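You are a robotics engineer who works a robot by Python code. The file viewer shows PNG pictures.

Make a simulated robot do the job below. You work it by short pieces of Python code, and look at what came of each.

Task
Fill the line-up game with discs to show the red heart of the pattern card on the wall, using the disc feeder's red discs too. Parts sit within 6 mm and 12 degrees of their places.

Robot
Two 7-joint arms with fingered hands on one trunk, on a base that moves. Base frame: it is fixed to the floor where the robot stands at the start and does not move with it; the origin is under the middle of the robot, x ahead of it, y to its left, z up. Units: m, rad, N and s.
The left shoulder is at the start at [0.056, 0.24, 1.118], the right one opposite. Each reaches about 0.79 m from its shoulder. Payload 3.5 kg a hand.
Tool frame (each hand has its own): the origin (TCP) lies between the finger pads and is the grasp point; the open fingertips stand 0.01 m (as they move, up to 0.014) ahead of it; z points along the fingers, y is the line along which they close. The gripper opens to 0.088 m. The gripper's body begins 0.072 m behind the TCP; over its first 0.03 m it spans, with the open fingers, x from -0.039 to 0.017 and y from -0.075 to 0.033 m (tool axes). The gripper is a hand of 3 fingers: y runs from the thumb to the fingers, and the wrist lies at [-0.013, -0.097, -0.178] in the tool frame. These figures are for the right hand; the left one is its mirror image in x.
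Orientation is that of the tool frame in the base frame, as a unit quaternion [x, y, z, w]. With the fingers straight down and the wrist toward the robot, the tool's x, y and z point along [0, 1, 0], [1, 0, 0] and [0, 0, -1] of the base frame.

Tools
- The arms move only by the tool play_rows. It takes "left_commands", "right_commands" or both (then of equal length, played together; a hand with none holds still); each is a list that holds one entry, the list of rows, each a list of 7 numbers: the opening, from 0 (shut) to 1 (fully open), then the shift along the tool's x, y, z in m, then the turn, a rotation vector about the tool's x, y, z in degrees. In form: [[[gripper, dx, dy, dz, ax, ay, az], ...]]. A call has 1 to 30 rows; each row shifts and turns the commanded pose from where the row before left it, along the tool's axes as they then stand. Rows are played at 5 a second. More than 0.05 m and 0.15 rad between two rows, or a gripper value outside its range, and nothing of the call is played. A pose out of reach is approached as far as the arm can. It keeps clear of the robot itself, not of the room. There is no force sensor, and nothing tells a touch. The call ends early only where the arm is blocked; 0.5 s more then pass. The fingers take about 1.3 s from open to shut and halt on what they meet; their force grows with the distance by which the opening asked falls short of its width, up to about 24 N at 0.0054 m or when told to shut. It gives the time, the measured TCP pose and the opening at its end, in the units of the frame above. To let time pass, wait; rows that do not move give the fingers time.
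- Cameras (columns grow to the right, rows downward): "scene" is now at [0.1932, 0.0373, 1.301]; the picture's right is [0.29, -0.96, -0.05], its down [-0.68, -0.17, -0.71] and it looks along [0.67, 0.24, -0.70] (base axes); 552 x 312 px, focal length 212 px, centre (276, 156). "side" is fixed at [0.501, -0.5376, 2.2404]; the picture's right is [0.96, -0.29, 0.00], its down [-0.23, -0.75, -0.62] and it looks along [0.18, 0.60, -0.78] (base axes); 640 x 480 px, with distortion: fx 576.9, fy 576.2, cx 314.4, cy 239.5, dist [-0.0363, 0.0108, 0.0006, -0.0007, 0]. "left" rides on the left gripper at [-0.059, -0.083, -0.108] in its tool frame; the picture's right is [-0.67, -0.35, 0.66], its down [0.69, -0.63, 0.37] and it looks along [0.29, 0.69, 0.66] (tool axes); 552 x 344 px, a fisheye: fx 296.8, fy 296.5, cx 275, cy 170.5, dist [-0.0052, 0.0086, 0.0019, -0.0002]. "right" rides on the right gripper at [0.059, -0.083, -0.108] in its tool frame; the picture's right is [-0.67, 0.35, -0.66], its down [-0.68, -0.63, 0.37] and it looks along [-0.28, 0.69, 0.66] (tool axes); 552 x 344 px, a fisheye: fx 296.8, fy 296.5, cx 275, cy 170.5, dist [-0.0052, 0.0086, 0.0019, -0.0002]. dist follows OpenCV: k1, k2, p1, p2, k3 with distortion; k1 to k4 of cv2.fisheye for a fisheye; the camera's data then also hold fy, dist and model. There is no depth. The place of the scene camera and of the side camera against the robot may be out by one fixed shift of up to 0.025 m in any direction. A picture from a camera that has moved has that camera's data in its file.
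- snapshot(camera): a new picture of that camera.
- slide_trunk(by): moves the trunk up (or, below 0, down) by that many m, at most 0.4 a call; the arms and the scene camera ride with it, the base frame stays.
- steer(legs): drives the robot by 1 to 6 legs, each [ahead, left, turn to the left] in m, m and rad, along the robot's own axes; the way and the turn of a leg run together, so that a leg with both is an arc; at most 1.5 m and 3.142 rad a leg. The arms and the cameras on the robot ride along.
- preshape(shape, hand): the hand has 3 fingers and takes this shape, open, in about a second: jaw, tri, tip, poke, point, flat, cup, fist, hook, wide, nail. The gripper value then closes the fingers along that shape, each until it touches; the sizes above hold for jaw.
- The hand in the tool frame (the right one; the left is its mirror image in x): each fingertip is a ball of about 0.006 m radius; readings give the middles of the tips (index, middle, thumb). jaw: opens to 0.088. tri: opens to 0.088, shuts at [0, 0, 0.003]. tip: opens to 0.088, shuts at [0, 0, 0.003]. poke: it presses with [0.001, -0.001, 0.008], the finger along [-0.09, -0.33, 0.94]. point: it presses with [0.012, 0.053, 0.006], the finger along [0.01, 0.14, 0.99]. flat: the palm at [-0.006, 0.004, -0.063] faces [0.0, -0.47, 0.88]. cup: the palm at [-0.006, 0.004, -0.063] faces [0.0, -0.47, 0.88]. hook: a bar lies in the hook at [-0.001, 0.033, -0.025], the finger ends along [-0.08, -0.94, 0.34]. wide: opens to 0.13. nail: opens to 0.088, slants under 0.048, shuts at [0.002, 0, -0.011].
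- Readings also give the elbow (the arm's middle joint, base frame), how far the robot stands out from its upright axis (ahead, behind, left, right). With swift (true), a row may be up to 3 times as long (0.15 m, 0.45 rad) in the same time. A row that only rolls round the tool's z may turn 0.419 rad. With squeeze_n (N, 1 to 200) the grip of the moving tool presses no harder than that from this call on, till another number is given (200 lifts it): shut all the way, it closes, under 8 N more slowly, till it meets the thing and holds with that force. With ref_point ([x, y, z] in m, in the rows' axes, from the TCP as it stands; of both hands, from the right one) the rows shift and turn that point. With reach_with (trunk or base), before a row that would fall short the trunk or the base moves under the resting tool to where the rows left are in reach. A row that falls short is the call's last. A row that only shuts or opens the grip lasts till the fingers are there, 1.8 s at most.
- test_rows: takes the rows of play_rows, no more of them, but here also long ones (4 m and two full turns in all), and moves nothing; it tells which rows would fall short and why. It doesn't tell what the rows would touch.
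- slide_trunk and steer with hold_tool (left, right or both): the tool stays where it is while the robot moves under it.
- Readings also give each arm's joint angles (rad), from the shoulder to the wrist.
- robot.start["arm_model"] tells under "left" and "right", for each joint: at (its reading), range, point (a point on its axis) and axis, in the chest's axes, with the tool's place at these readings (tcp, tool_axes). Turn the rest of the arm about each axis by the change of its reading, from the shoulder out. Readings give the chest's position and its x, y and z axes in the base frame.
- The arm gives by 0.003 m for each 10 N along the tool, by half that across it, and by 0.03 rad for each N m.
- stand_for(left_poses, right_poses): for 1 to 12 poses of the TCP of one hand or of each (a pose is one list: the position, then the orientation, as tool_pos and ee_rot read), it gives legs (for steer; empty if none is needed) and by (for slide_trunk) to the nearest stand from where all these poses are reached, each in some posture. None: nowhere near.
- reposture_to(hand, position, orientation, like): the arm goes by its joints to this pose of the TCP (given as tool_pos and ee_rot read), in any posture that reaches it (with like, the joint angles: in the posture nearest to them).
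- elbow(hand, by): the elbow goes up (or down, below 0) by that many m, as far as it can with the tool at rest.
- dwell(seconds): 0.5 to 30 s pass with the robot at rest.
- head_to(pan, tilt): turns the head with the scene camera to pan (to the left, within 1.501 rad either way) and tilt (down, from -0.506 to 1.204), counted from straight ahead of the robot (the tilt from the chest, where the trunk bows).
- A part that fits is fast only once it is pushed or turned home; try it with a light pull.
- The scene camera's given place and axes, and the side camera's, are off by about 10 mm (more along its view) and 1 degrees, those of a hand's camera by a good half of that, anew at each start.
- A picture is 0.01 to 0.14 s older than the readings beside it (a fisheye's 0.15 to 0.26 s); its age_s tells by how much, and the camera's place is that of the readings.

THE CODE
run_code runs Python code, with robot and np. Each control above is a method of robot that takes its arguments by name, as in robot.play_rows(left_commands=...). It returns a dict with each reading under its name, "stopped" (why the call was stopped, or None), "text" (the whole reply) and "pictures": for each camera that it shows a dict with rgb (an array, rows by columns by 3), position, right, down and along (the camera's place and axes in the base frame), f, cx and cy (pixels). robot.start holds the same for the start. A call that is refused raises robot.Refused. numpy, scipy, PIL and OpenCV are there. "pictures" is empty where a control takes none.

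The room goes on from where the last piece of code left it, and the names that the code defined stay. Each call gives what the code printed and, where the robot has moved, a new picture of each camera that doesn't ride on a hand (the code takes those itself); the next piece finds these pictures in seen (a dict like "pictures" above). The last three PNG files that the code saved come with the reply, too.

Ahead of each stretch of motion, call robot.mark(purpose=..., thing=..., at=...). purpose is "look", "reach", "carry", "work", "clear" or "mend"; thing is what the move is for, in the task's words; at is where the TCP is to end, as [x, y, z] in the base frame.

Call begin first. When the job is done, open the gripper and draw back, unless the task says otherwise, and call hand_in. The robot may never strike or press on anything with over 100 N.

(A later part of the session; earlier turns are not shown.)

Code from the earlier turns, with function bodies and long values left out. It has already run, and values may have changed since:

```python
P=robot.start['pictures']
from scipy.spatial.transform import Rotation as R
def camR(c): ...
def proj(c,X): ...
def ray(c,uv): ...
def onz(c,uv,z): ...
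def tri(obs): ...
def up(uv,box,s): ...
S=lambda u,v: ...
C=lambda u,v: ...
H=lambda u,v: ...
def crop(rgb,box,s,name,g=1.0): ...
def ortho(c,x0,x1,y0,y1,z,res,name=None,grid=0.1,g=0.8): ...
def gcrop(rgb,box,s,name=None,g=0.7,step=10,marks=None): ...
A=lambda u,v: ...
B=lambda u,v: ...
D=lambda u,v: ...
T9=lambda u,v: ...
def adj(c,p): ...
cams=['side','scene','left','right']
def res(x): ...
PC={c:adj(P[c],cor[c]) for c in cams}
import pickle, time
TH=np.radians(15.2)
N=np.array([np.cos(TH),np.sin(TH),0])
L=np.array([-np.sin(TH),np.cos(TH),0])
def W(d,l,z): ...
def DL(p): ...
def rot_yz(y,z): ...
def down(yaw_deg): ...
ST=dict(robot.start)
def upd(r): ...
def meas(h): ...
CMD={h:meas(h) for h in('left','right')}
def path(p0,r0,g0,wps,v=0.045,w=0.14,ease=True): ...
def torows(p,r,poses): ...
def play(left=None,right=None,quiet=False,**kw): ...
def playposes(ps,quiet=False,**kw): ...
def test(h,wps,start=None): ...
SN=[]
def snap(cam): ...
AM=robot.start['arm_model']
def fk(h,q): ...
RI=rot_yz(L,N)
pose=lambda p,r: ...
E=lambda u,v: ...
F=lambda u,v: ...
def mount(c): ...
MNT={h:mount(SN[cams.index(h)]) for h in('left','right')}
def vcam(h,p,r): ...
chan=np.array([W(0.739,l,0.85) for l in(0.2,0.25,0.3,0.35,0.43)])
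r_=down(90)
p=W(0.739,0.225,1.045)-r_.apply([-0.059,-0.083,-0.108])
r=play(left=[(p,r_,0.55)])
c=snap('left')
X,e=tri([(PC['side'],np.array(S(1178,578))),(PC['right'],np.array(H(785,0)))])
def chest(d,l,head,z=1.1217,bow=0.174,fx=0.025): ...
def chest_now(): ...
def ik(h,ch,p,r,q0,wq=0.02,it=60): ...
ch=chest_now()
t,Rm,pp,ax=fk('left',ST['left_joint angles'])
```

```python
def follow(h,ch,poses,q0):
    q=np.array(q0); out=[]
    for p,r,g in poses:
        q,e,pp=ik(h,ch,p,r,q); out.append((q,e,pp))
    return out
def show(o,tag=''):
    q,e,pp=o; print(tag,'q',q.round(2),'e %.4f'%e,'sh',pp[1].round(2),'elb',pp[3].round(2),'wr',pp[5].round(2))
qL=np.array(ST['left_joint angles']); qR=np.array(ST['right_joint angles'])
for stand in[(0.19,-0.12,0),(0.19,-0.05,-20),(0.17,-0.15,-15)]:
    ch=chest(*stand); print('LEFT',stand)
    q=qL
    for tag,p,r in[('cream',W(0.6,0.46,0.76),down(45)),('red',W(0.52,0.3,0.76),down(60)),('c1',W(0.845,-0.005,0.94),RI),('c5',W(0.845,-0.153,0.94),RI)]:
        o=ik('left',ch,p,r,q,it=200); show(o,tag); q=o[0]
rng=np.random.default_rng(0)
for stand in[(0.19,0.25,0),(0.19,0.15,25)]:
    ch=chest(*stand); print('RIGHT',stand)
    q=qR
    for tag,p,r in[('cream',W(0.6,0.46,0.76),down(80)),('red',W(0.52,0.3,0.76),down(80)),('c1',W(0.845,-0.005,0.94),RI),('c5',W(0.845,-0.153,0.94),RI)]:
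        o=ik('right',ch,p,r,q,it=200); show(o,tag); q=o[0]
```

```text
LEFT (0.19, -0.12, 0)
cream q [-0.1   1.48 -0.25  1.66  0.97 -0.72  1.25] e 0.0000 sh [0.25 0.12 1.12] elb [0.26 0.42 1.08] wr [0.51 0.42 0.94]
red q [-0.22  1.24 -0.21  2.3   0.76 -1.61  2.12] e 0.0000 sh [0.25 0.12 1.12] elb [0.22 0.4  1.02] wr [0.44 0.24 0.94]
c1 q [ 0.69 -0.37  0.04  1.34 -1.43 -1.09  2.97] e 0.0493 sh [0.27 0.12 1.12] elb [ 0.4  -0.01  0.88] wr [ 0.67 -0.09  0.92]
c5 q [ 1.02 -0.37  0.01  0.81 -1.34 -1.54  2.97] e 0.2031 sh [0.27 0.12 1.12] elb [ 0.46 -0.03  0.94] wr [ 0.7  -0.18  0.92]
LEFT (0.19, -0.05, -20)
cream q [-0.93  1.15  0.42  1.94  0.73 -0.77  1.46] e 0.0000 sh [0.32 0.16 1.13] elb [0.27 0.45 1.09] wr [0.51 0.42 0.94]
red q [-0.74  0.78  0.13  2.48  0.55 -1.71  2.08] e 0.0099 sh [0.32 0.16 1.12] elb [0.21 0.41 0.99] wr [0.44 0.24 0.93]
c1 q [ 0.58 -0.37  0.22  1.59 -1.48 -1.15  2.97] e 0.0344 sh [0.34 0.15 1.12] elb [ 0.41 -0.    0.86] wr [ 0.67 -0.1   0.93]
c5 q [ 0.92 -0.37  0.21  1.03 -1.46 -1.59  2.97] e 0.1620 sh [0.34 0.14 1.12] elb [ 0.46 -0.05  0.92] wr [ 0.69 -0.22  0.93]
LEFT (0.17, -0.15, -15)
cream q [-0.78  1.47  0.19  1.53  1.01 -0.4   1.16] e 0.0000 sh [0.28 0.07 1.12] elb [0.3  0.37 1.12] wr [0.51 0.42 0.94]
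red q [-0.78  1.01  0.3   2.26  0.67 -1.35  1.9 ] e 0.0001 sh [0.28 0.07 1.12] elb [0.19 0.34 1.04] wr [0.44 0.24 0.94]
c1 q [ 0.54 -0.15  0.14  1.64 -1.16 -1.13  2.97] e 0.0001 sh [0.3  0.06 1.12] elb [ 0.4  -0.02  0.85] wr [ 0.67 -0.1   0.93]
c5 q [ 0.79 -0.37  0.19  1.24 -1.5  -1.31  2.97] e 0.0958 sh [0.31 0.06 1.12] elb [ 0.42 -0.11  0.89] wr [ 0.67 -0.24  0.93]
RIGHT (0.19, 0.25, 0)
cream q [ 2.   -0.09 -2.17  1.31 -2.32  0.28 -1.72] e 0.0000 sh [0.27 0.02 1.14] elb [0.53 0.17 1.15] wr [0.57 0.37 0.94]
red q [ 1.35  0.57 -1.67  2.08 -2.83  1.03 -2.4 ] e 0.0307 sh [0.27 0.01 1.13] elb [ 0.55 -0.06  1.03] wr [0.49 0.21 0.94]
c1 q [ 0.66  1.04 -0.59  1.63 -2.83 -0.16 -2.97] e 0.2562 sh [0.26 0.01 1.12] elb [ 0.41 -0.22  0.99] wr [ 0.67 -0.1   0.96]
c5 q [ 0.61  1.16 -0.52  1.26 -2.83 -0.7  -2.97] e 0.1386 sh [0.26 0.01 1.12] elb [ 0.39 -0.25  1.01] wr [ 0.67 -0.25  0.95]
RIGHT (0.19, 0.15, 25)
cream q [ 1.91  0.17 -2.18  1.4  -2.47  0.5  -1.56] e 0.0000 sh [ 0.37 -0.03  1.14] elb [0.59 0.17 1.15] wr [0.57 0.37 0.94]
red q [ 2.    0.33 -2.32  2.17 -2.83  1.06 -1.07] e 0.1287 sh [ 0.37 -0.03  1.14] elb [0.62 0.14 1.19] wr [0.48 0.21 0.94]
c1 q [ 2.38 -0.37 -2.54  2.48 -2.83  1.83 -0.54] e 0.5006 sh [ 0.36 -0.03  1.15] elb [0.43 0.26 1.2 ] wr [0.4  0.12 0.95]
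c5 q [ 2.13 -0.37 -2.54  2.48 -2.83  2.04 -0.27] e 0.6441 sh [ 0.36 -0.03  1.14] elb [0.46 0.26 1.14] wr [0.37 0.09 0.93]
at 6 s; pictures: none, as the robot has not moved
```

```python
def wrap(a): return (a+np.pi)%(2*np.pi)-np.pi
def fkf(h,q):
    m=AMN[h]; Rm=np.eye(3); t=np.zeros(3); pts_=np.zeros((7,3)); ax=np.zeros((7,3))
    for i in range(7):
        p=m['P'][i]; pts_[i]=Rm@p+t; ax[i]=Rm@m['A'][i]; th=q[i]-m['at'][i]
        Ri=np.eye(3)+np.sin(th)*m['K'][i]+(1-np.cos(th))*m['K2'][i]; t=Rm@(p-Ri@p)+t; Rm=Rm@Ri
    return Rm@m['tcp']+t,Rm@m['T'],pts_,ax
AMN={}
for h in AM:
    m=AM[h]; A_=np.array(m['axis']); A_/=np.linalg.norm(A_,axis=1,keepdims=True); K=[np.array([[0,-a[2],a[1]],[a[2],0,-a[0]],[-a[1],a[0],0]]) for a in A_]
    AMN[h]=dict(P=np.array(m['point']),A=A_,K=K,K2=[k@k for k in K],at=np.array(m['at']),tcp=np.array(m['tcp']),T=R.from_matrix(np.array(m['tool_axes']).T).as_matrix(),rg=np.array(m['range']))
fk=fkf
def ik_all(h,ch,p,r,n=150,seed=0):
    rng=np.random.default_rng(seed); rg=AMN[h]['rg']; out=[]
    for _ in range(n):
        q0=rng.uniform(rg[:,0],rg[:,1]); q0[3]=1.3
        q,e,pp=ik(h,ch,p,r,q0,it=30)
        if e<1e-3: out.append((q,e,pp))
    return out
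def summary(sols,k=5):
    for sgn in(-1,1):
        s=sorted([o for o in sols if np.sign(o[0][5])==sgn],key=lambda o:o[2][3][2])
        for i in sorted(set(np.linspace(0,len(s)-1,k).astype(int))) if s else []: show(s[i],'  ')
t0=time.time()
for h,stand in[('left',(0.19,-0.2,0)),('right',(0.19,0.2,0))]:
    ch=chest(*stand)
    for tag,p,r in[('c3 y-left',W(0.845,-0.08,0.94),RI),('c3 y-right',W(0.845,-0.08,0.94),rot_yz(-L,N))]:
        print(h,stand,tag); summary(ik_all(h,ch,p,r))
print(time.time()-t0)
```

```text
left (0.19, -0.2, 0) c3 y-left
   q [ 0.77  0.   -0.45  1.36 -0.75 -1.6  -2.95] e 0.0000 sh [0.27 0.04 1.12] elb [ 0.44 -0.    0.88] wr [ 0.67 -0.18  0.93]
   q [ 1.03  0.33 -0.98  1.37  0.04 -2.12 -2.43] e 0.0000 sh [0.27 0.04 1.12] elb [0.51 0.06 0.94] wr [ 0.67 -0.18  0.93]
   q [ 1.17  0.41 -1.2   1.38  0.37 -2.28 -2.18] e 0.0000 sh [0.27 0.03 1.12] elb [0.53 0.07 0.98] wr [ 0.67 -0.18  0.93]
   q [ 1.58  0.44 -1.8   1.38  1.08 -2.4  -1.64] e 0.0000 sh [0.27 0.03 1.13] elb [0.57 0.05 1.08] wr [ 0.67 -0.18  0.93]
   q [ 2.01  0.12 -2.54  1.36  1.56 -1.89 -1.44] e 0.0001 sh [0.27 0.03 1.14] elb [ 0.56 -0.07  1.17] wr [ 0.67 -0.18  0.93]
   q [ 0.77  0.01 -0.46  1.36  1.45  1.62 -0.76] e 0.0000 sh [0.27 0.04 1.12] elb [ 0.45 -0.    0.88] wr [ 0.67 -0.18  0.93]
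   q [ 1.02  0.32 -0.96  1.37  1.71  2.11 -0.75] e 0.0000 sh [0.27 0.04 1.12] elb [0.51 0.06 0.94] wr [ 0.67 -0.18  0.93]
   q [ 1.53  0.45 -1.72  1.38  2.31  2.41 -0.39] e 0.0000 sh [0.27 0.03 1.13] elb [0.57 0.05 1.07] wr [ 0.67 -0.18  0.93]
   q [ 2.    0.14 -2.51  1.36 -2.83  1.92  0.46] e 0.0001 sh [0.27 0.03 1.14] elb [ 0.56 -0.06  1.17] wr [ 0.67 -0.18  0.93]
   q [ 2.    0.14 -2.51  1.36 -2.83  1.92  0.46] e 0.0001 sh [0.27 0.03 1.14] elb [ 0.56 -0.06  1.17] wr [ 0.67 -0.18  0.93]
left (0.19, -0.2, 0) c3 y-right
   q [ 0.57  0.08  0.06  1.67  1.2  -0.81 -2.14] e 0.0000 sh [0.26 0.04 1.12] elb [0.4  0.04 0.85] wr [0.67 0.02 0.95]
   q [ 0.71  0.67 -0.56  1.68  0.5  -0.22 -1.11] e 0.0001 sh [0.27 0.04 1.12] elb [0.44 0.19 0.92] wr [0.67 0.02 0.95]
   q [ 0.92  0.89 -0.94  1.69 -0.7  -0.3   0.4 ] e 0.0001 sh [0.27 0.04 1.12] elb [0.47 0.22 0.99] wr [0.67 0.02 0.95]
   q [ 1.39  1.01 -1.63  1.7  -0.84 -0.72  1.17] e 0.0000 sh [0.27 0.03 1.13] elb [0.51 0.21 1.09] wr [0.67 0.02 0.95]
   q [ 1.97  0.71 -2.54  1.68 -0.45 -1.34  1.84] e 0.0002 sh [0.27 0.03 1.14] elb [0.56 0.1  1.21] wr [0.67 0.02 0.95]
   q [ 0.57  0.05  0.09  1.67 -2.38  0.84  0.54] e 0.0001 sh [0.26 0.04 1.12] elb [0.4  0.04 0.85] wr [0.67 0.02 0.95]
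   q [ 0.68  0.62 -0.49  1.68 -2.55  0.26  1.64] e 0.0001 sh [0.26 0.04 1.12] elb [0.43 0.18 0.91] wr [0.67 0.02 0.95]
   q [ 0.79  0.79 -0.73  1.68  2.83  0.2   2.76] e 0.0001 sh [0.27 0.04 1.12] elb [0.45 0.21 0.95] wr [0.67 0.02 0.95]
   q [ 0.94  0.9  -0.98  1.69  2.24  0.32 -2.82] e 0.0000 sh [0.27 0.04 1.12] elb [0.47 0.22 1.  ] wr [0.67 0.02 0.95]
   q [ 1.96  0.71 -2.54  1.68  1.94  1.35 -2.05] e 0.0002 sh [0.27 0.03 1.14] elb [0.56 0.1  1.2 ] wr [0.67 0.02 0.95]
right (0.19, 0.2, 0) c3 y-left
   q [ 0.54  0.31  0.32  1.57  1.68 -1.06 -2.3 ] e 0.0000 sh [ 0.26 -0.04  1.12] elb [ 0.4  -0.12  0.86] wr [ 0.67 -0.18  0.95]
   q [ 1.06 -0.22  1.29  1.59  1.38 -1.95 -2.34] e 0.0000 sh [ 0.27 -0.04  1.12] elb [0.48 0.04 0.92] wr [ 0.67 -0.18  0.95]
   q [ 1.59 -0.16  2.09  1.58  1.06 -2.34 -2.59] e 0.0000 sh [ 0.27 -0.04  1.13] elb [0.55 0.07 1.04] wr [ 0.67 -0.18  0.95]
   q [ 1.76 -0.03  2.37  1.58  0.81 -2.36 -2.8 ] e 0.0001 sh [ 0.28 -0.04  1.13] elb [0.56 0.05 1.1 ] wr [ 0.67 -0.18  0.95]
   q [ 1.85  1.07 -2.54  1.57 -0.96 -1.25  2.06] e 0.0001 sh [ 0.27 -0.03  1.14] elb [ 0.51 -0.21  1.19] wr [ 0.67 -0.18  0.95]
   q [ 0.57  0.24  0.4   1.57 -2.12  1.15  0.22] e 0.0000 sh [ 0.26 -0.04  1.12] elb [ 0.41 -0.1   0.86] wr [ 0.67 -0.18  0.95]
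   q [ 0.5   0.61 -0.    1.56 -1.61  0.67  0.39] e 0.0001 sh [ 0.26 -0.04  1.12] elb [ 0.39 -0.2   0.89] wr [ 0.67 -0.18  0.95]
   q [ 0.63  1.05 -0.55  1.57 -0.21  0.24 -0.38] e 0.0000 sh [ 0.26 -0.04  1.12] elb [ 0.4  -0.28  0.98] wr [ 0.67 -0.18  0.95]
   q [ 1.1   1.29 -1.35  1.59  1.16  0.56 -1.57] e 0.0000 sh [ 0.27 -0.04  1.12] elb [ 0.44 -0.29  1.09] wr [ 0.67 -0.18  0.95]
   q [ 1.85  1.07 -2.54  1.57  1.49  1.25 -1.77] e 0.0001 sh [ 0.27 -0.03  1.14] elb [ 0.51 -0.21  1.19] wr [ 0.67 -0.18  0.95]
right (0.19, 0.2, 0) c3 y-right
   q [ 0.56 -0.02  0.04  1.6  -0.96 -0.98  2.87] e 0.0000 sh [ 0.26 -0.04  1.12] elb [ 0.39 -0.02  0.85] wr [0.67 0.02 0.93]
   q [ 0.71  0.55 -0.59  1.61 -0.29 -1.65 -2.81] e 0.0000 sh [ 0.27 -0.04  1.12] elb [ 0.44 -0.16  0.9 ] wr [0.67 0.02 0.93]
   q [ 1.05  0.84 -1.18  1.63  0.27 -2.02 -2.25] e 0.0000 sh [ 0.27 -0.04  1.12] elb [ 0.5 -0.2  1. ] wr [0.67 0.02 0.93]
   q [ 1.55  0.85 -1.9   1.63  0.8  -2.14 -1.71] e 0.0001 sh [ 0.27 -0.04  1.13] elb [ 0.55 -0.17  1.11] wr [0.67 0.02 0.93]
   q [ 1.93  0.57 -2.54  1.61  1.16 -1.92 -1.36] e 0.0001 sh [ 0.27 -0.03  1.14] elb [ 0.57 -0.07  1.18] wr [0.67 0.02 0.93]
   q [ 0.58 -0.21  0.24  1.6   1.6   0.76 -0.82] e 0.0000 sh [ 0.26 -0.04  1.12] elb [0.39 0.03 0.85] wr [0.67 0.02 0.93]
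   q [ 0.67  0.48 -0.5   1.61  1.83  1.57 -0.69] e 0.0001 sh [ 0.26 -0.04  1.12] elb [ 0.43 -0.15  0.89] wr [0.67 0.02 0.93]
   q [ 0.86  0.72 -0.87  1.62  1.95  1.86 -0.57] e 0.0000 sh [ 0.27 -0.04  1.12] elb [ 0.47 -0.19  0.95] wr [0.67 0.02 0.93]
   q [ 1.32  0.89 -1.56  1.63  2.25  2.12 -0.26] e 0.0000 sh [ 0.27 -0.04  1.13] elb [ 0.52 -0.19  1.06] wr [0.67 0.02 0.93]
   q [ 1.78  0.73 -2.26  1.62  2.77  2.06  0.26] e 0.0001 sh [ 0.28 -0.04  1.14] elb [ 0.56 -0.12  1.16] wr [0.67 0.02 0.93]
2.5177078247070312
at 6 s; pictures: none, as the robot has not moved
```

```python
def ikn(h,ch,p,r,q0,it=12,kn=0.15):
    pc=ch[1].inv().apply(p-ch[0]); Rc=(ch[1].inv()*r).as_matrix(); q=np.array(q0,float); rg=AMN[h]['rg']; mid=rg.mean(1); half=(rg[:,1]-rg[:,0])/2
    for k in range(it):
        t,Rm,pp,ax=fk(h,q); e=np.r_[pc-t,0.3*R.from_matrix(Rc@Rm.T).as_rotvec()]
        J=np.vstack([np.cross(ax,t-pp).T,0.3*ax.T]); Jp=J.T@np.linalg.inv(J@J.T+0.01**2*np.eye(6)); dq=Jp@e
        if k<3:
            u=(q-mid)/half; dq=dq-kn*(np.eye(7)-Jp@J)@(u**5)
        q=np.clip(q+dq*min(1,0.3/max(1e-9,np.abs(dq).max())),rg[:,0]+0.02,rg[:,1]-0.02)
    return q,np.linalg.norm(e),np.array([DL(ch[0]+ch[1].apply(x)) for x in pp])
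def sim(h,ch,p0,r0,q0,wps):
    q=q0; out=[]
    for p,r,g in path(p0,r0,1,wps):
        o=ikn(h,ch,p,r,q); q=o[0]; out.append(o)
    return out
def pitch(a,yaw=105.2): return R.from_rotvec(-np.radians(a)*L)*down(yaw)   # a=90 -> fingers toward the game
def back_wps(pk,yaw):
    return [(W(0.845,-0.09,0.975),RI,1),(W(0.73,-0.09,0.96),pitch(50),1),(W(0.6,0.02,0.95),pitch(10,(105+yaw)/2),1),(pk+[0,0,0.1],down(yaw),1),(pk,down(yaw),1)]
for stand in[(0.19,0.2,0),(0.19,0.25,0),(0.17,0.15,15),(0.15,0.2,15),(0.12,0.1,30)]:
    ch=chest(*stand); print('stand',stand)
    p5=W(0.845,-0.153,0.94)
    o=ik('right',ch,p5,RI,[0.9,1.2,-1.0,1.5,0.6,0.4,-1.1],it=100); 
    for _ in range(10): o=ikn('right',ch,p5,RI,o[0])
    show(o,' c5')
    for tag,pk,yaw in[('cream45',W(0.6,0.46,0.76),45),('cream135',W(0.6,0.46,0.76),135),('red64',W(0.5,0.27,0.76),64),('red154',W(0.5,0.27,0.76),154),('red1',W(0.567,0.541,0.76),90)]:
        out=sim('right',ch,p5,RI,o[0],back_wps(pk,yaw)); Q=np.array([a[0] for a in out])
        show(out[-1],'   '+tag+' maxe %.3f maxdq %.2f'%(max(a[1] for a in out),np.abs(np.diff(Q,axis=0)).max()))
```

```text
stand (0.19, 0.2, 0)
 c5 q [ 0.85  1.31 -1.01  1.43  0.55  0.58 -1.03] e 0.0000 sh [ 0.27 -0.04  1.12] elb [ 0.41 -0.3   1.06] wr [ 0.67 -0.25  0.95]
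   cream45 maxe 0.320 maxdq 0.81 q [ 1.58 -0.23 -1.63  1.04  1.08 -1.19  1.74] e 0.0000 sh [ 0.27 -0.04  1.13] elb [0.51 0.13 1.04] wr [0.52 0.4  0.94]
   cream135 maxe 0.074 maxdq 0.49 q [ 1.6  -0.36 -1.69  0.32 -1.03  1.16  1.41] e 0.0739 sh [ 0.27 -0.04  1.13] elb [0.48 0.17 1.03] wr [0.7  0.33 0.95]
   red64 maxe 0.306 maxdq 0.49 q [ 1.57  0.37 -1.88  2.1   0.73 -1.28  2.02] e 0.0000 sh [ 0.27 -0.04  1.13] elb [ 0.57 -0.03  1.07] wr [0.45 0.19 0.94]
   red154 maxe 0.013 maxdq 0.44 q [ 1.68  0.36 -1.88  1.65 -1.09  0.73  1.63] e 0.0000 sh [ 0.28 -0.04  1.13] elb [ 0.58 -0.02  1.1 ] wr [0.58 0.22 0.94]
   red1 maxe 0.130 maxdq 0.72 q [ 1.95 -0.38 -2.38  0.58 -0.4   0.37  2.76] e 0.1305 sh [ 0.27 -0.03  1.14] elb [0.48 0.18 1.1 ] wr [0.63 0.39 0.97]
stand (0.19, 0.25, 0)
 c5 q [ 0.89  1.34 -1.1   1.29  0.44  0.77 -0.95] e 0.0000 sh [0.27 0.01 1.12] elb [ 0.41 -0.26  1.07] wr [ 0.67 -0.25  0.95]
   cream45 maxe 0.257 maxdq 0.69 q [ 0.89 -0.06 -1.03  1.55 -2.84  1.5   2.98] e 0.2565 sh [0.27 0.01 1.12] elb [0.45 0.09 0.89] wr [0.51 0.36 0.95]
   cream135 maxe 0.000 maxdq 0.39 q [ 1.58 -0.09 -1.63  0.76 -1.17  1.02  1.6 ] e 0.0000 sh [0.27 0.01 1.13] elb [0.53 0.15 1.04] wr [0.66 0.38 0.94]
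   red64 maxe 0.180 maxdq 0.74 q [ 0.57  0.51 -1.03  2.3  -2.84  1.61  2.98] e 0.1797 sh [0.26 0.01 1.12] elb [ 0.4  -0.1   0.87] wr [0.45 0.17 0.95]
   red154 maxe 0.000 maxdq 0.39 q [ 1.54  0.54 -1.77  1.78 -1.34  0.84  1.68] e 0.0000 sh [0.27 0.01 1.13] elb [ 0.57 -0.03  1.08] wr [0.58 0.22 0.94]
   red1 maxe 0.031 maxdq 0.40 q [ 1.23 -0.27 -1.14  0.95 -2.63  1.04  2.95] e 0.0000 sh [0.27 0.01 1.12] elb [0.48 0.17 0.97] wr [0.55 0.44 0.94]
stand (0.17, 0.15, 15)
 c5 q [ 0.25  1.48 -0.51  1.64  0.87  0.54 -1.32] e 0.0000 sh [ 0.3  -0.07  1.12] elb [ 0.42 -0.34  1.07] wr [ 0.67 -0.25  0.95]
   cream45 maxe 0.593 maxdq 0.41 q [-1.13  2.55  1.23  2.08  1.12 -1.62  2.88] e 0.5929 sh [ 0.28 -0.07  1.13] elb [ 0.53 -0.19  1.24] wr [0.6  0.06 1.11]
   cream135 maxe 0.516 maxdq 0.31 q [-1.13  2.55  1.19  1.63  2.4  -0.28 -0.81] e 0.5156 sh [ 0.28 -0.07  1.13] elb [ 0.53 -0.19  1.23] wr [0.71 0.01 1.14]
   red64 maxe 0.372 maxdq 0.55 q [-1.13  2.55  1.04  2.4   0.65 -1.44  2.61] e 0.3715 sh [ 0.28 -0.07  1.13] elb [ 0.53 -0.19  1.23] wr [0.51 0.04 1.06]
   red154 maxe 0.318 maxdq 0.29 q [-1.13  2.55  1.09  1.91  2.6  -0.41 -1.34] e 0.3185 sh [ 0.28 -0.07  1.13] elb [ 0.53 -0.19  1.23] wr [0.65 0.03 1.09]
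   red1 maxe 0.656 maxdq 0.42 q [-1.13  2.55  1.26  2.07  2.84  1.26 -2.03] e 0.6557 sh [ 0.28 -0.07  1.13] elb [ 0.53 -0.19  1.24] wr [0.6  0.06 1.12]
stand (0.15, 0.2, 15)
 c5 q [ 0.41  1.53 -0.73  1.43  0.71  0.74 -1.16] e 0.0000 sh [ 0.28 -0.02  1.12] elb [ 0.42 -0.28  1.09] wr [ 0.67 -0.25  0.95]
   cream45 maxe 0.526 maxdq 0.47 q [-1.13  2.55  1.18  2.04  1.01 -1.44  2.72] e 0.5256 sh [ 0.26 -0.02  1.13] elb [ 0.51 -0.14  1.23] wr [0.59 0.1  1.1 ]
   cream135 maxe 0.469 maxdq 0.38 q [-1.13  2.55  1.15  1.59 -0.62  0.35  1.83] e 0.4693 sh [ 0.26 -0.02  1.13] elb [ 0.51 -0.14  1.23] wr [0.7  0.05 1.14]
   red64 maxe 0.302 maxdq 0.43 q [-1.13  2.55  0.96  2.36  0.51 -1.25  2.49] e 0.3019 sh [ 0.26 -0.02  1.13] elb [ 0.51 -0.15  1.23] wr [0.5  0.07 1.04]
   red154 maxe 0.271 maxdq 0.38 q [-1.13  2.55  1.01  1.88 -0.57  0.48  1.32] e 0.2715 sh [ 0.26 -0.02  1.13] elb [ 0.51 -0.15  1.23] wr [0.64 0.06 1.07]
   red1 maxe 0.554 maxdq 0.37 q [-1.13  2.55  1.22  1.91  0.67 -0.8   1.88] e 0.5542 sh [ 0.26 -0.02  1.13] elb [ 0.51 -0.14  1.23] wr [0.62 0.1  1.12]
stand (0.12, 0.1, 30)
 c5 q [-0.28  1.52 -0.08  1.63  1.07  0.62 -1.49] e 0.0000 sh [ 0.29 -0.08  1.12] elb [ 0.44 -0.35  1.1 ] wr [ 0.67 -0.25  0.95]
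   cream45 maxe 0.703 maxdq 1.56 q [-1.13  2.55  1.39  1.98  2.84  1.82 -1.64] e 0.5929 sh [ 0.28 -0.08  1.13] elb [ 0.56 -0.14  1.24] wr [0.57 0.14 1.16]
   cream135 maxe 0.469 maxdq 0.85 q [-1.13  2.55  1.14  1.38  2.84 -0.41 -1.17] e 0.4693 sh [ 0.28 -0.08  1.13] elb [ 0.56 -0.14  1.23] wr [0.74 0.07 1.16]
   red64 maxe 0.310 maxdq 0.88 q [-1.13  2.55  0.97  2.22  0.66 -1.23  2.57] e 0.2987 sh [ 0.28 -0.08  1.13] elb [ 0.56 -0.14  1.23] wr [0.53 0.08 1.05]
   red154 maxe 0.269 maxdq 0.84 q [-1.13  2.55  1.02  1.77  2.84 -0.45 -1.51] e 0.2691 sh [ 0.28 -0.08  1.13] elb [ 0.56 -0.14  1.23] wr [0.66 0.09 1.08]
   red1 maxe 0.549 maxdq 0.71 q [-1.13  2.55  1.16  1.66  0.74 -0.65  1.84] e 0.5490 sh [ 0.28 -0.08  1.13] elb [ 0.56 -0.14  1.23] wr [0.68 0.1  1.13]
at 6 s; pictures: none, as the robot has not moved
```

```python
pk=np.array([0.24,0.45,1.0])
wp=[(np.array([0.45,0.48,1.0]),down(55),0.55),(pk,down(15),0.55)]
print(test('left',wp)['text'])
robot.mark(purpose='clear',thing='disc feeder',at=pk.tolist())
r=play(left=wp)
def drive(d,l,head,**kw):
    x,y,h=ST['robot x, y, heading']; g=W(d,l,0)[:2]-[x,y]; gh=TH+np.radians(head); dh=gh-h
    # a leg is an arc: turn the chord back by half of the turn
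    a=h+dh/2; k=1 if abs(dh)<1e-6 else (dh/2)/np.sin(dh/2)
    leg=[float(k*(g[0]*np.cos(a)+g[1]*np.sin(a))),float(k*(-g[0]*np.sin(a)+g[1]*np.cos(a))),float(dh)]
    r=upd(robot.steer(legs=[leg],**kw)); 
    for hh in CMD: CMD[hh]=meas(hh)
    print('leg',np.round(leg,3),r['stopped'],'now',DL(list(ST['robot x, y, heading'][:2])+[0]),np.degrees(ST['robot x, y, heading'][2]-TH)); return r
print(ST['stands out'])
robot.mark(purpose='reach',thing="disc feeder's red discs",at=W(0.585,0.30,1.118).tolist())
r=drive(0.18,0.28,0); print(r['text'])
c=snap('right'); gcrop(c['rgb'],(0,0,552,344),3,'a.png',0.7,step=50)
```

```text
left hand would fall short: row 10 (row 10: joint 4 at its end (1 is at the shoulder); short by 0.038 m and 0.105 rad; the last pose is in reach with the trunk moved by -0.05 m; with reach_with the robot looks for a place from which the rows are in reach)
left fingertips at the last pose, as now bent (base frame): [[0.269, 0.457, 1.013], [0.235, 0.456, 1.043], [0.211, 0.442, 1.014]]
left n 10 t 8.9 dlz [0.3876 0.3663 1.0034] err mm [38.  -5.   3.4] deg [ 0.18 -0.14 -6.44] open 0.0492 j [-0.44  1.04  1.13  2.51  1.97 -2.08  1.37]
[0.47, 0.258, 0.574, 0.313]
leg [0.14  0.296 0.266] None now [0.178  0.2743 0.    ] -0.30309732659859473
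clock: 11.5
left_tool_pos: [0.2488, 0.8232, 1.0012]
left_ee_rot: [0.451, 0.893, -0.001, 0.003]
left_opening: 0.0492
left_shape: nail
left_fingertips: [[0.0, 0.03, -0.0099], [0.0077, -0.0029, -0.04], [0.0002, -0.0302, -0.0109]]
left_joint angles: [-0.438, 1.037, 1.134, 2.513, 1.965, -2.08, 1.37]
left_elbow: [-0.072, 0.7909, 1.0186]
right_tool_pos: [0.4828, 0.4453, 1.1186]
right_ee_rot: [0.608, 0.794, -0.002, 0.0]
right_opening: 0.0877
right_shape: jaw
right_fingertips: [[0.0046, 0.0481, 0.0019], [-0.0084, 0.0507, 0.0035], [0.0003, -0.05, 0.0013]]
right_joint angles: [2.719, 0.719, -1.847, 1.997, -1.728, 1.325, -1.782]
right_elbow: [0.3975, 0.1406, 1.398]
trunk travel left (down, up): [-0.2, 0.254]
robot x, y, heading: [0.0998, 0.3114, 0.26]
stands out: [0.469, 0.261, 0.576, 0.311]
chest position: [0.1207, 0.3197, 1.1219]
chest axes: [[0.9515, 0.2543, -0.1729], [-0.2587, 0.966, -0.003], [0.1663, 0.0476, 0.9849]]
head pan, tilt: [0.295, 0.613]
at 11 s; pictures: scene, side, a.png
```

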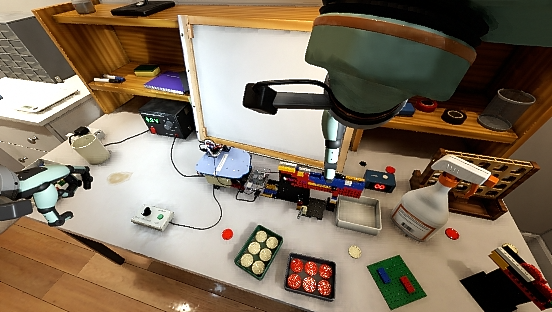

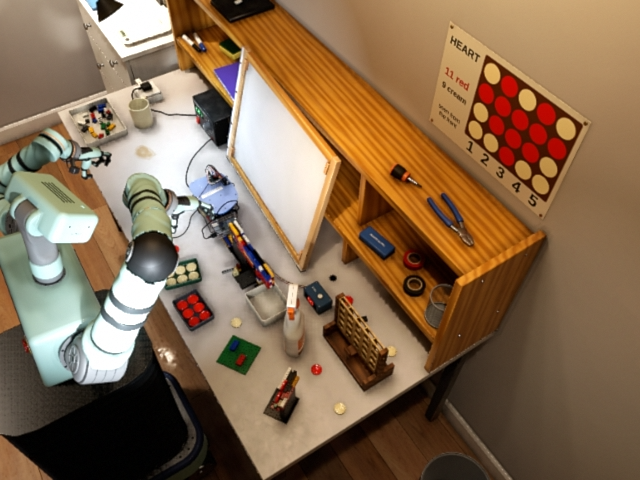

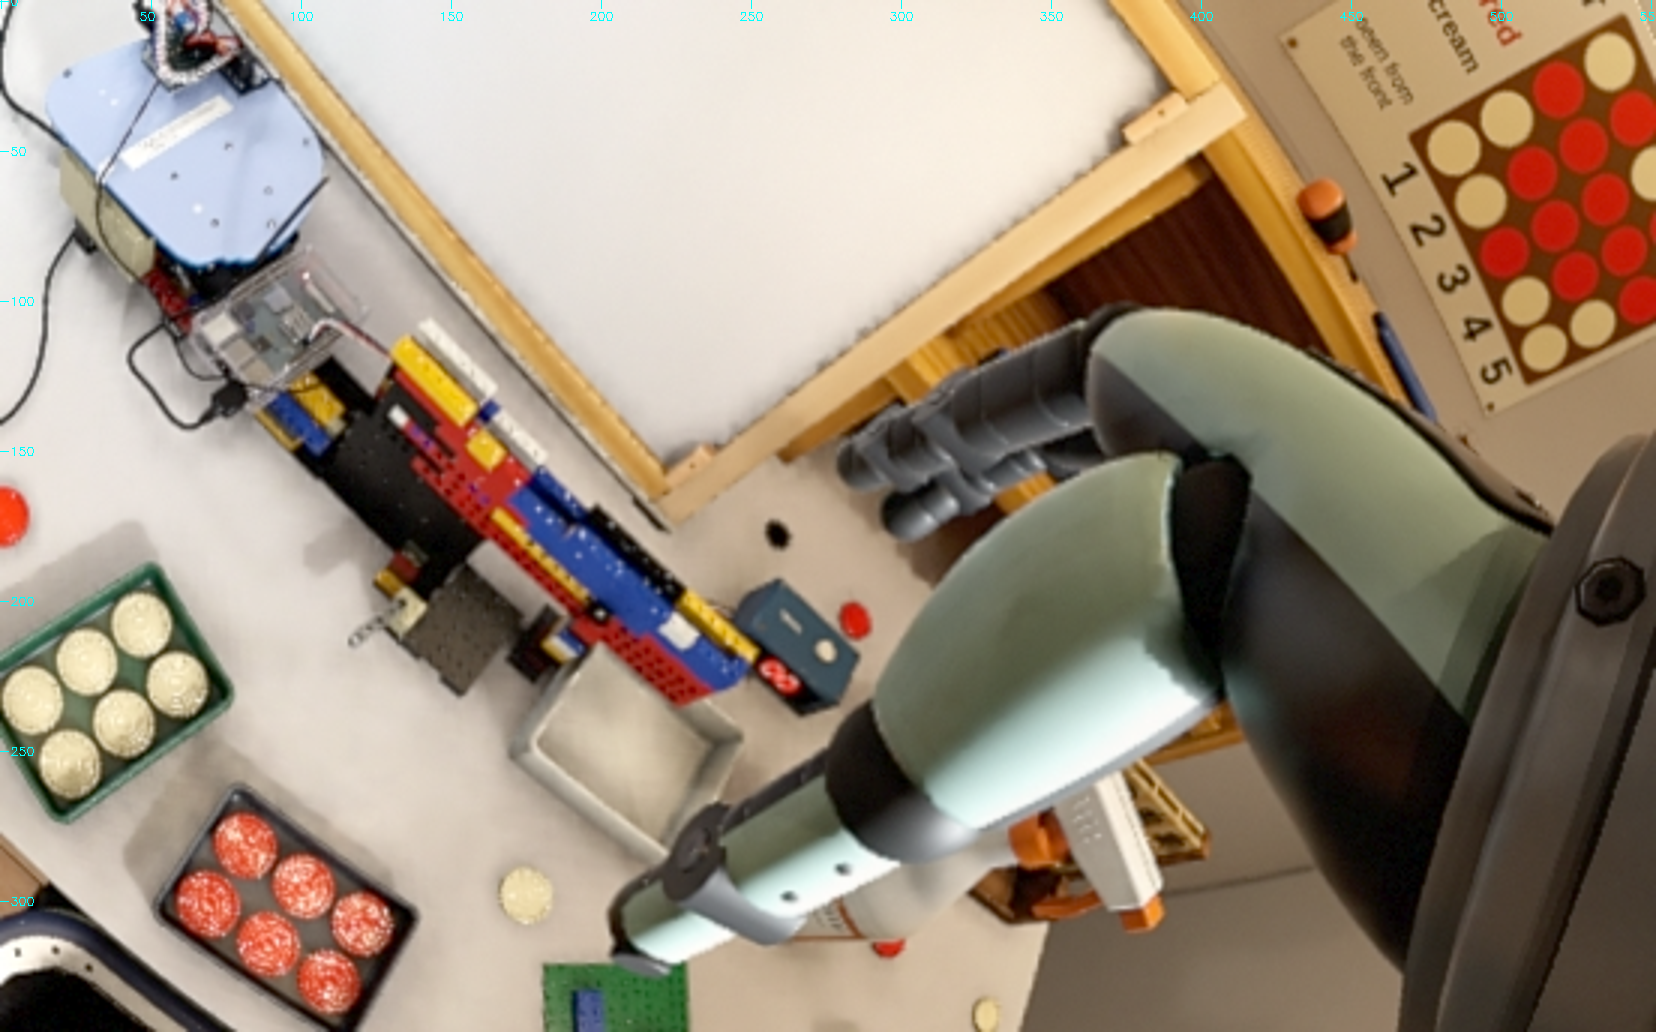

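```python
def go(h,wps,**kw):
    t=test(h,wps)
    if 'every row is in reach' not in t['text']: print('NOT PLAYED:',t['text']); return None
    return play(**{h:wps},**kw)
hov=np.array([0.600,0.052,0.95])
wp=[(W(0.58,0.05,1.07),down(-15),0.6),(hov,down(-45),0.3)]
robot.mark(purpose='reach',thing="disc feeder's red disc",at=[0.609,0.063,0.875])
r=go('right',wp)
c=snap('right'); gcrop(c['rgb'],(0,0,552,344),3,'a.png',0.6,step=50)
print(ST['right_fingertips'],ST['right_elbow'])
```

```text
right n 11 t 14.7 dlz [ 0.5909 -0.1081  0.9495] err mm [-1.7 -1.  -0.5] deg [-0.17 -0.19  0.08] open 0.0253 j [ 2.18  1.66 -2.2   2.34 -2.59  1.75 -1.51]
[[0.0049, 0.0187, 0.0023], [-0.0083, 0.0188, 0.0024], [0.0011, -0.0196, 0.0029]] [0.4013, -0.1225, 1.2499]
at 15 s; pictures: scene, side, a.png
```

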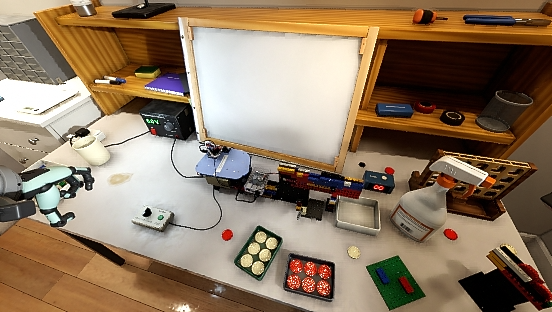

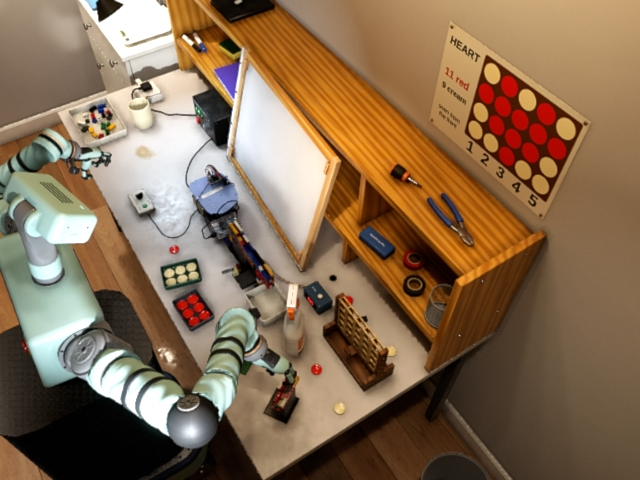

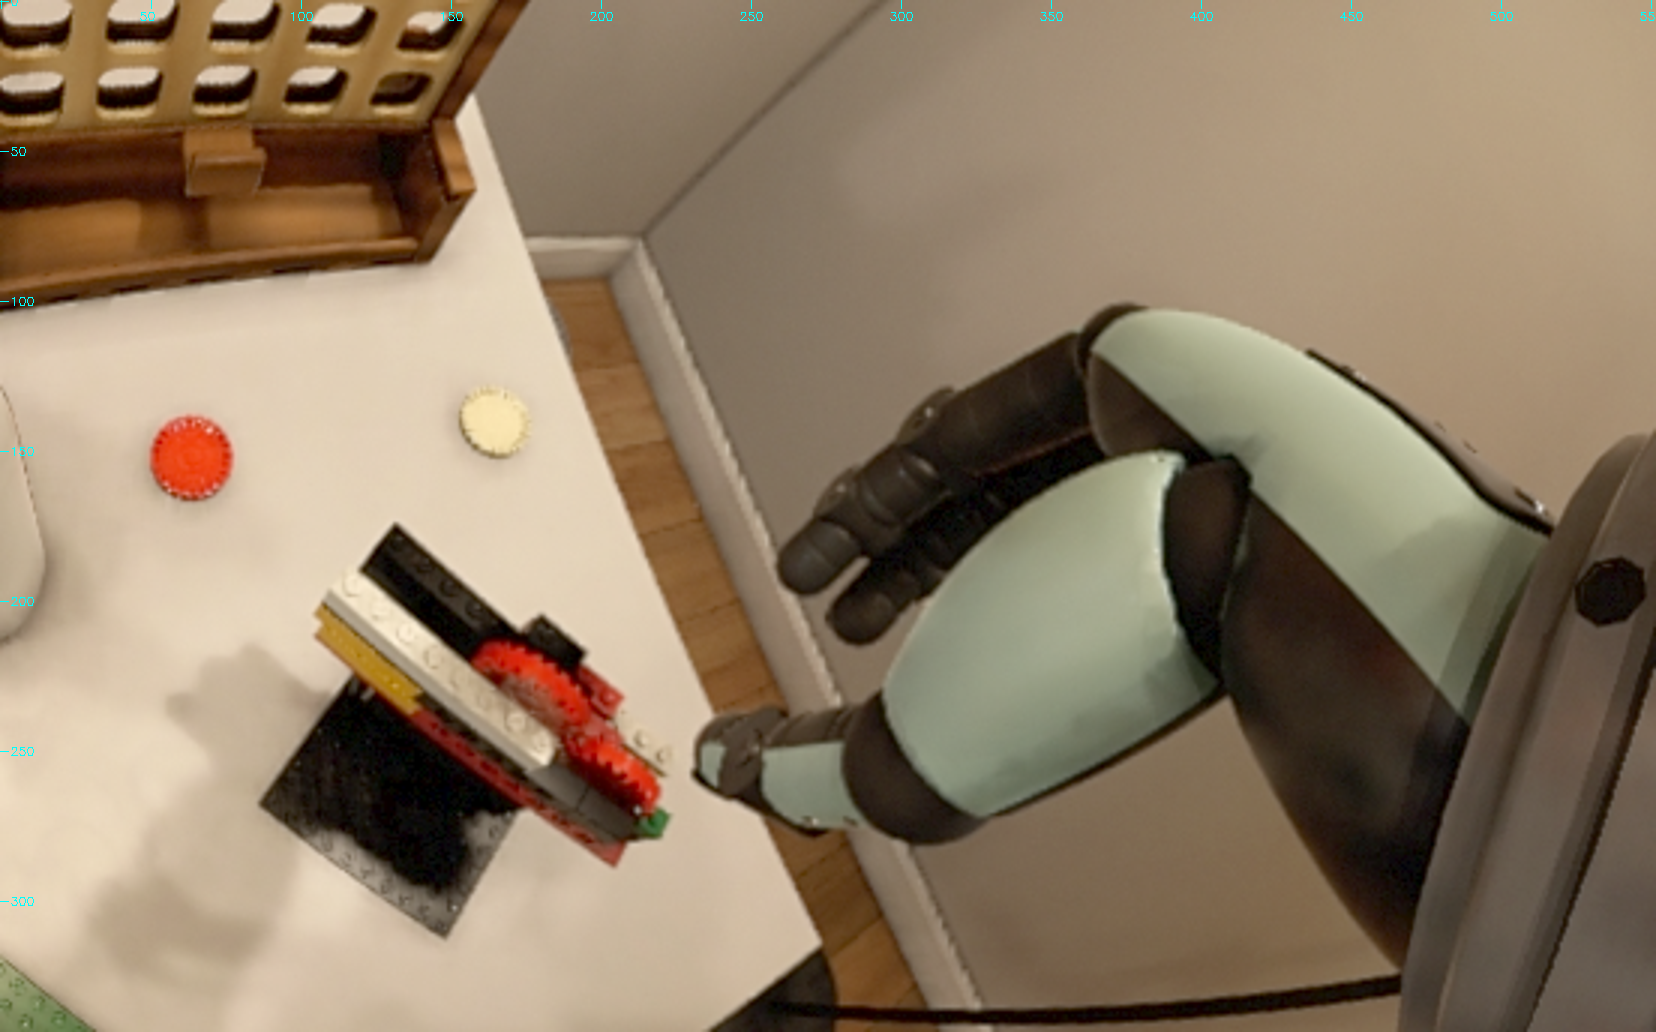

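```python
cT=c
gcrop(cT['rgb'],(80,165,245,320),8,'a.png',0.55,step=10)
gcrop(seen['scene']['rgb'],(450,225,552,312),12,'b.png',0.6,step=10)
gcrop(cT['rgb'],(0,0,190,175),7,'c.png',0.7,step=10)
print([(s['id'],s['cam']) for s in SN])
```

```text
[(0, 'side'), (1, 'scene'), (2, 'left'), (3, 'right'), (4, 'left'), (5, 'left'), (6, 'right'), (7, 'right')]
at 15 s; pictures: a.png, b.png, c.png
```

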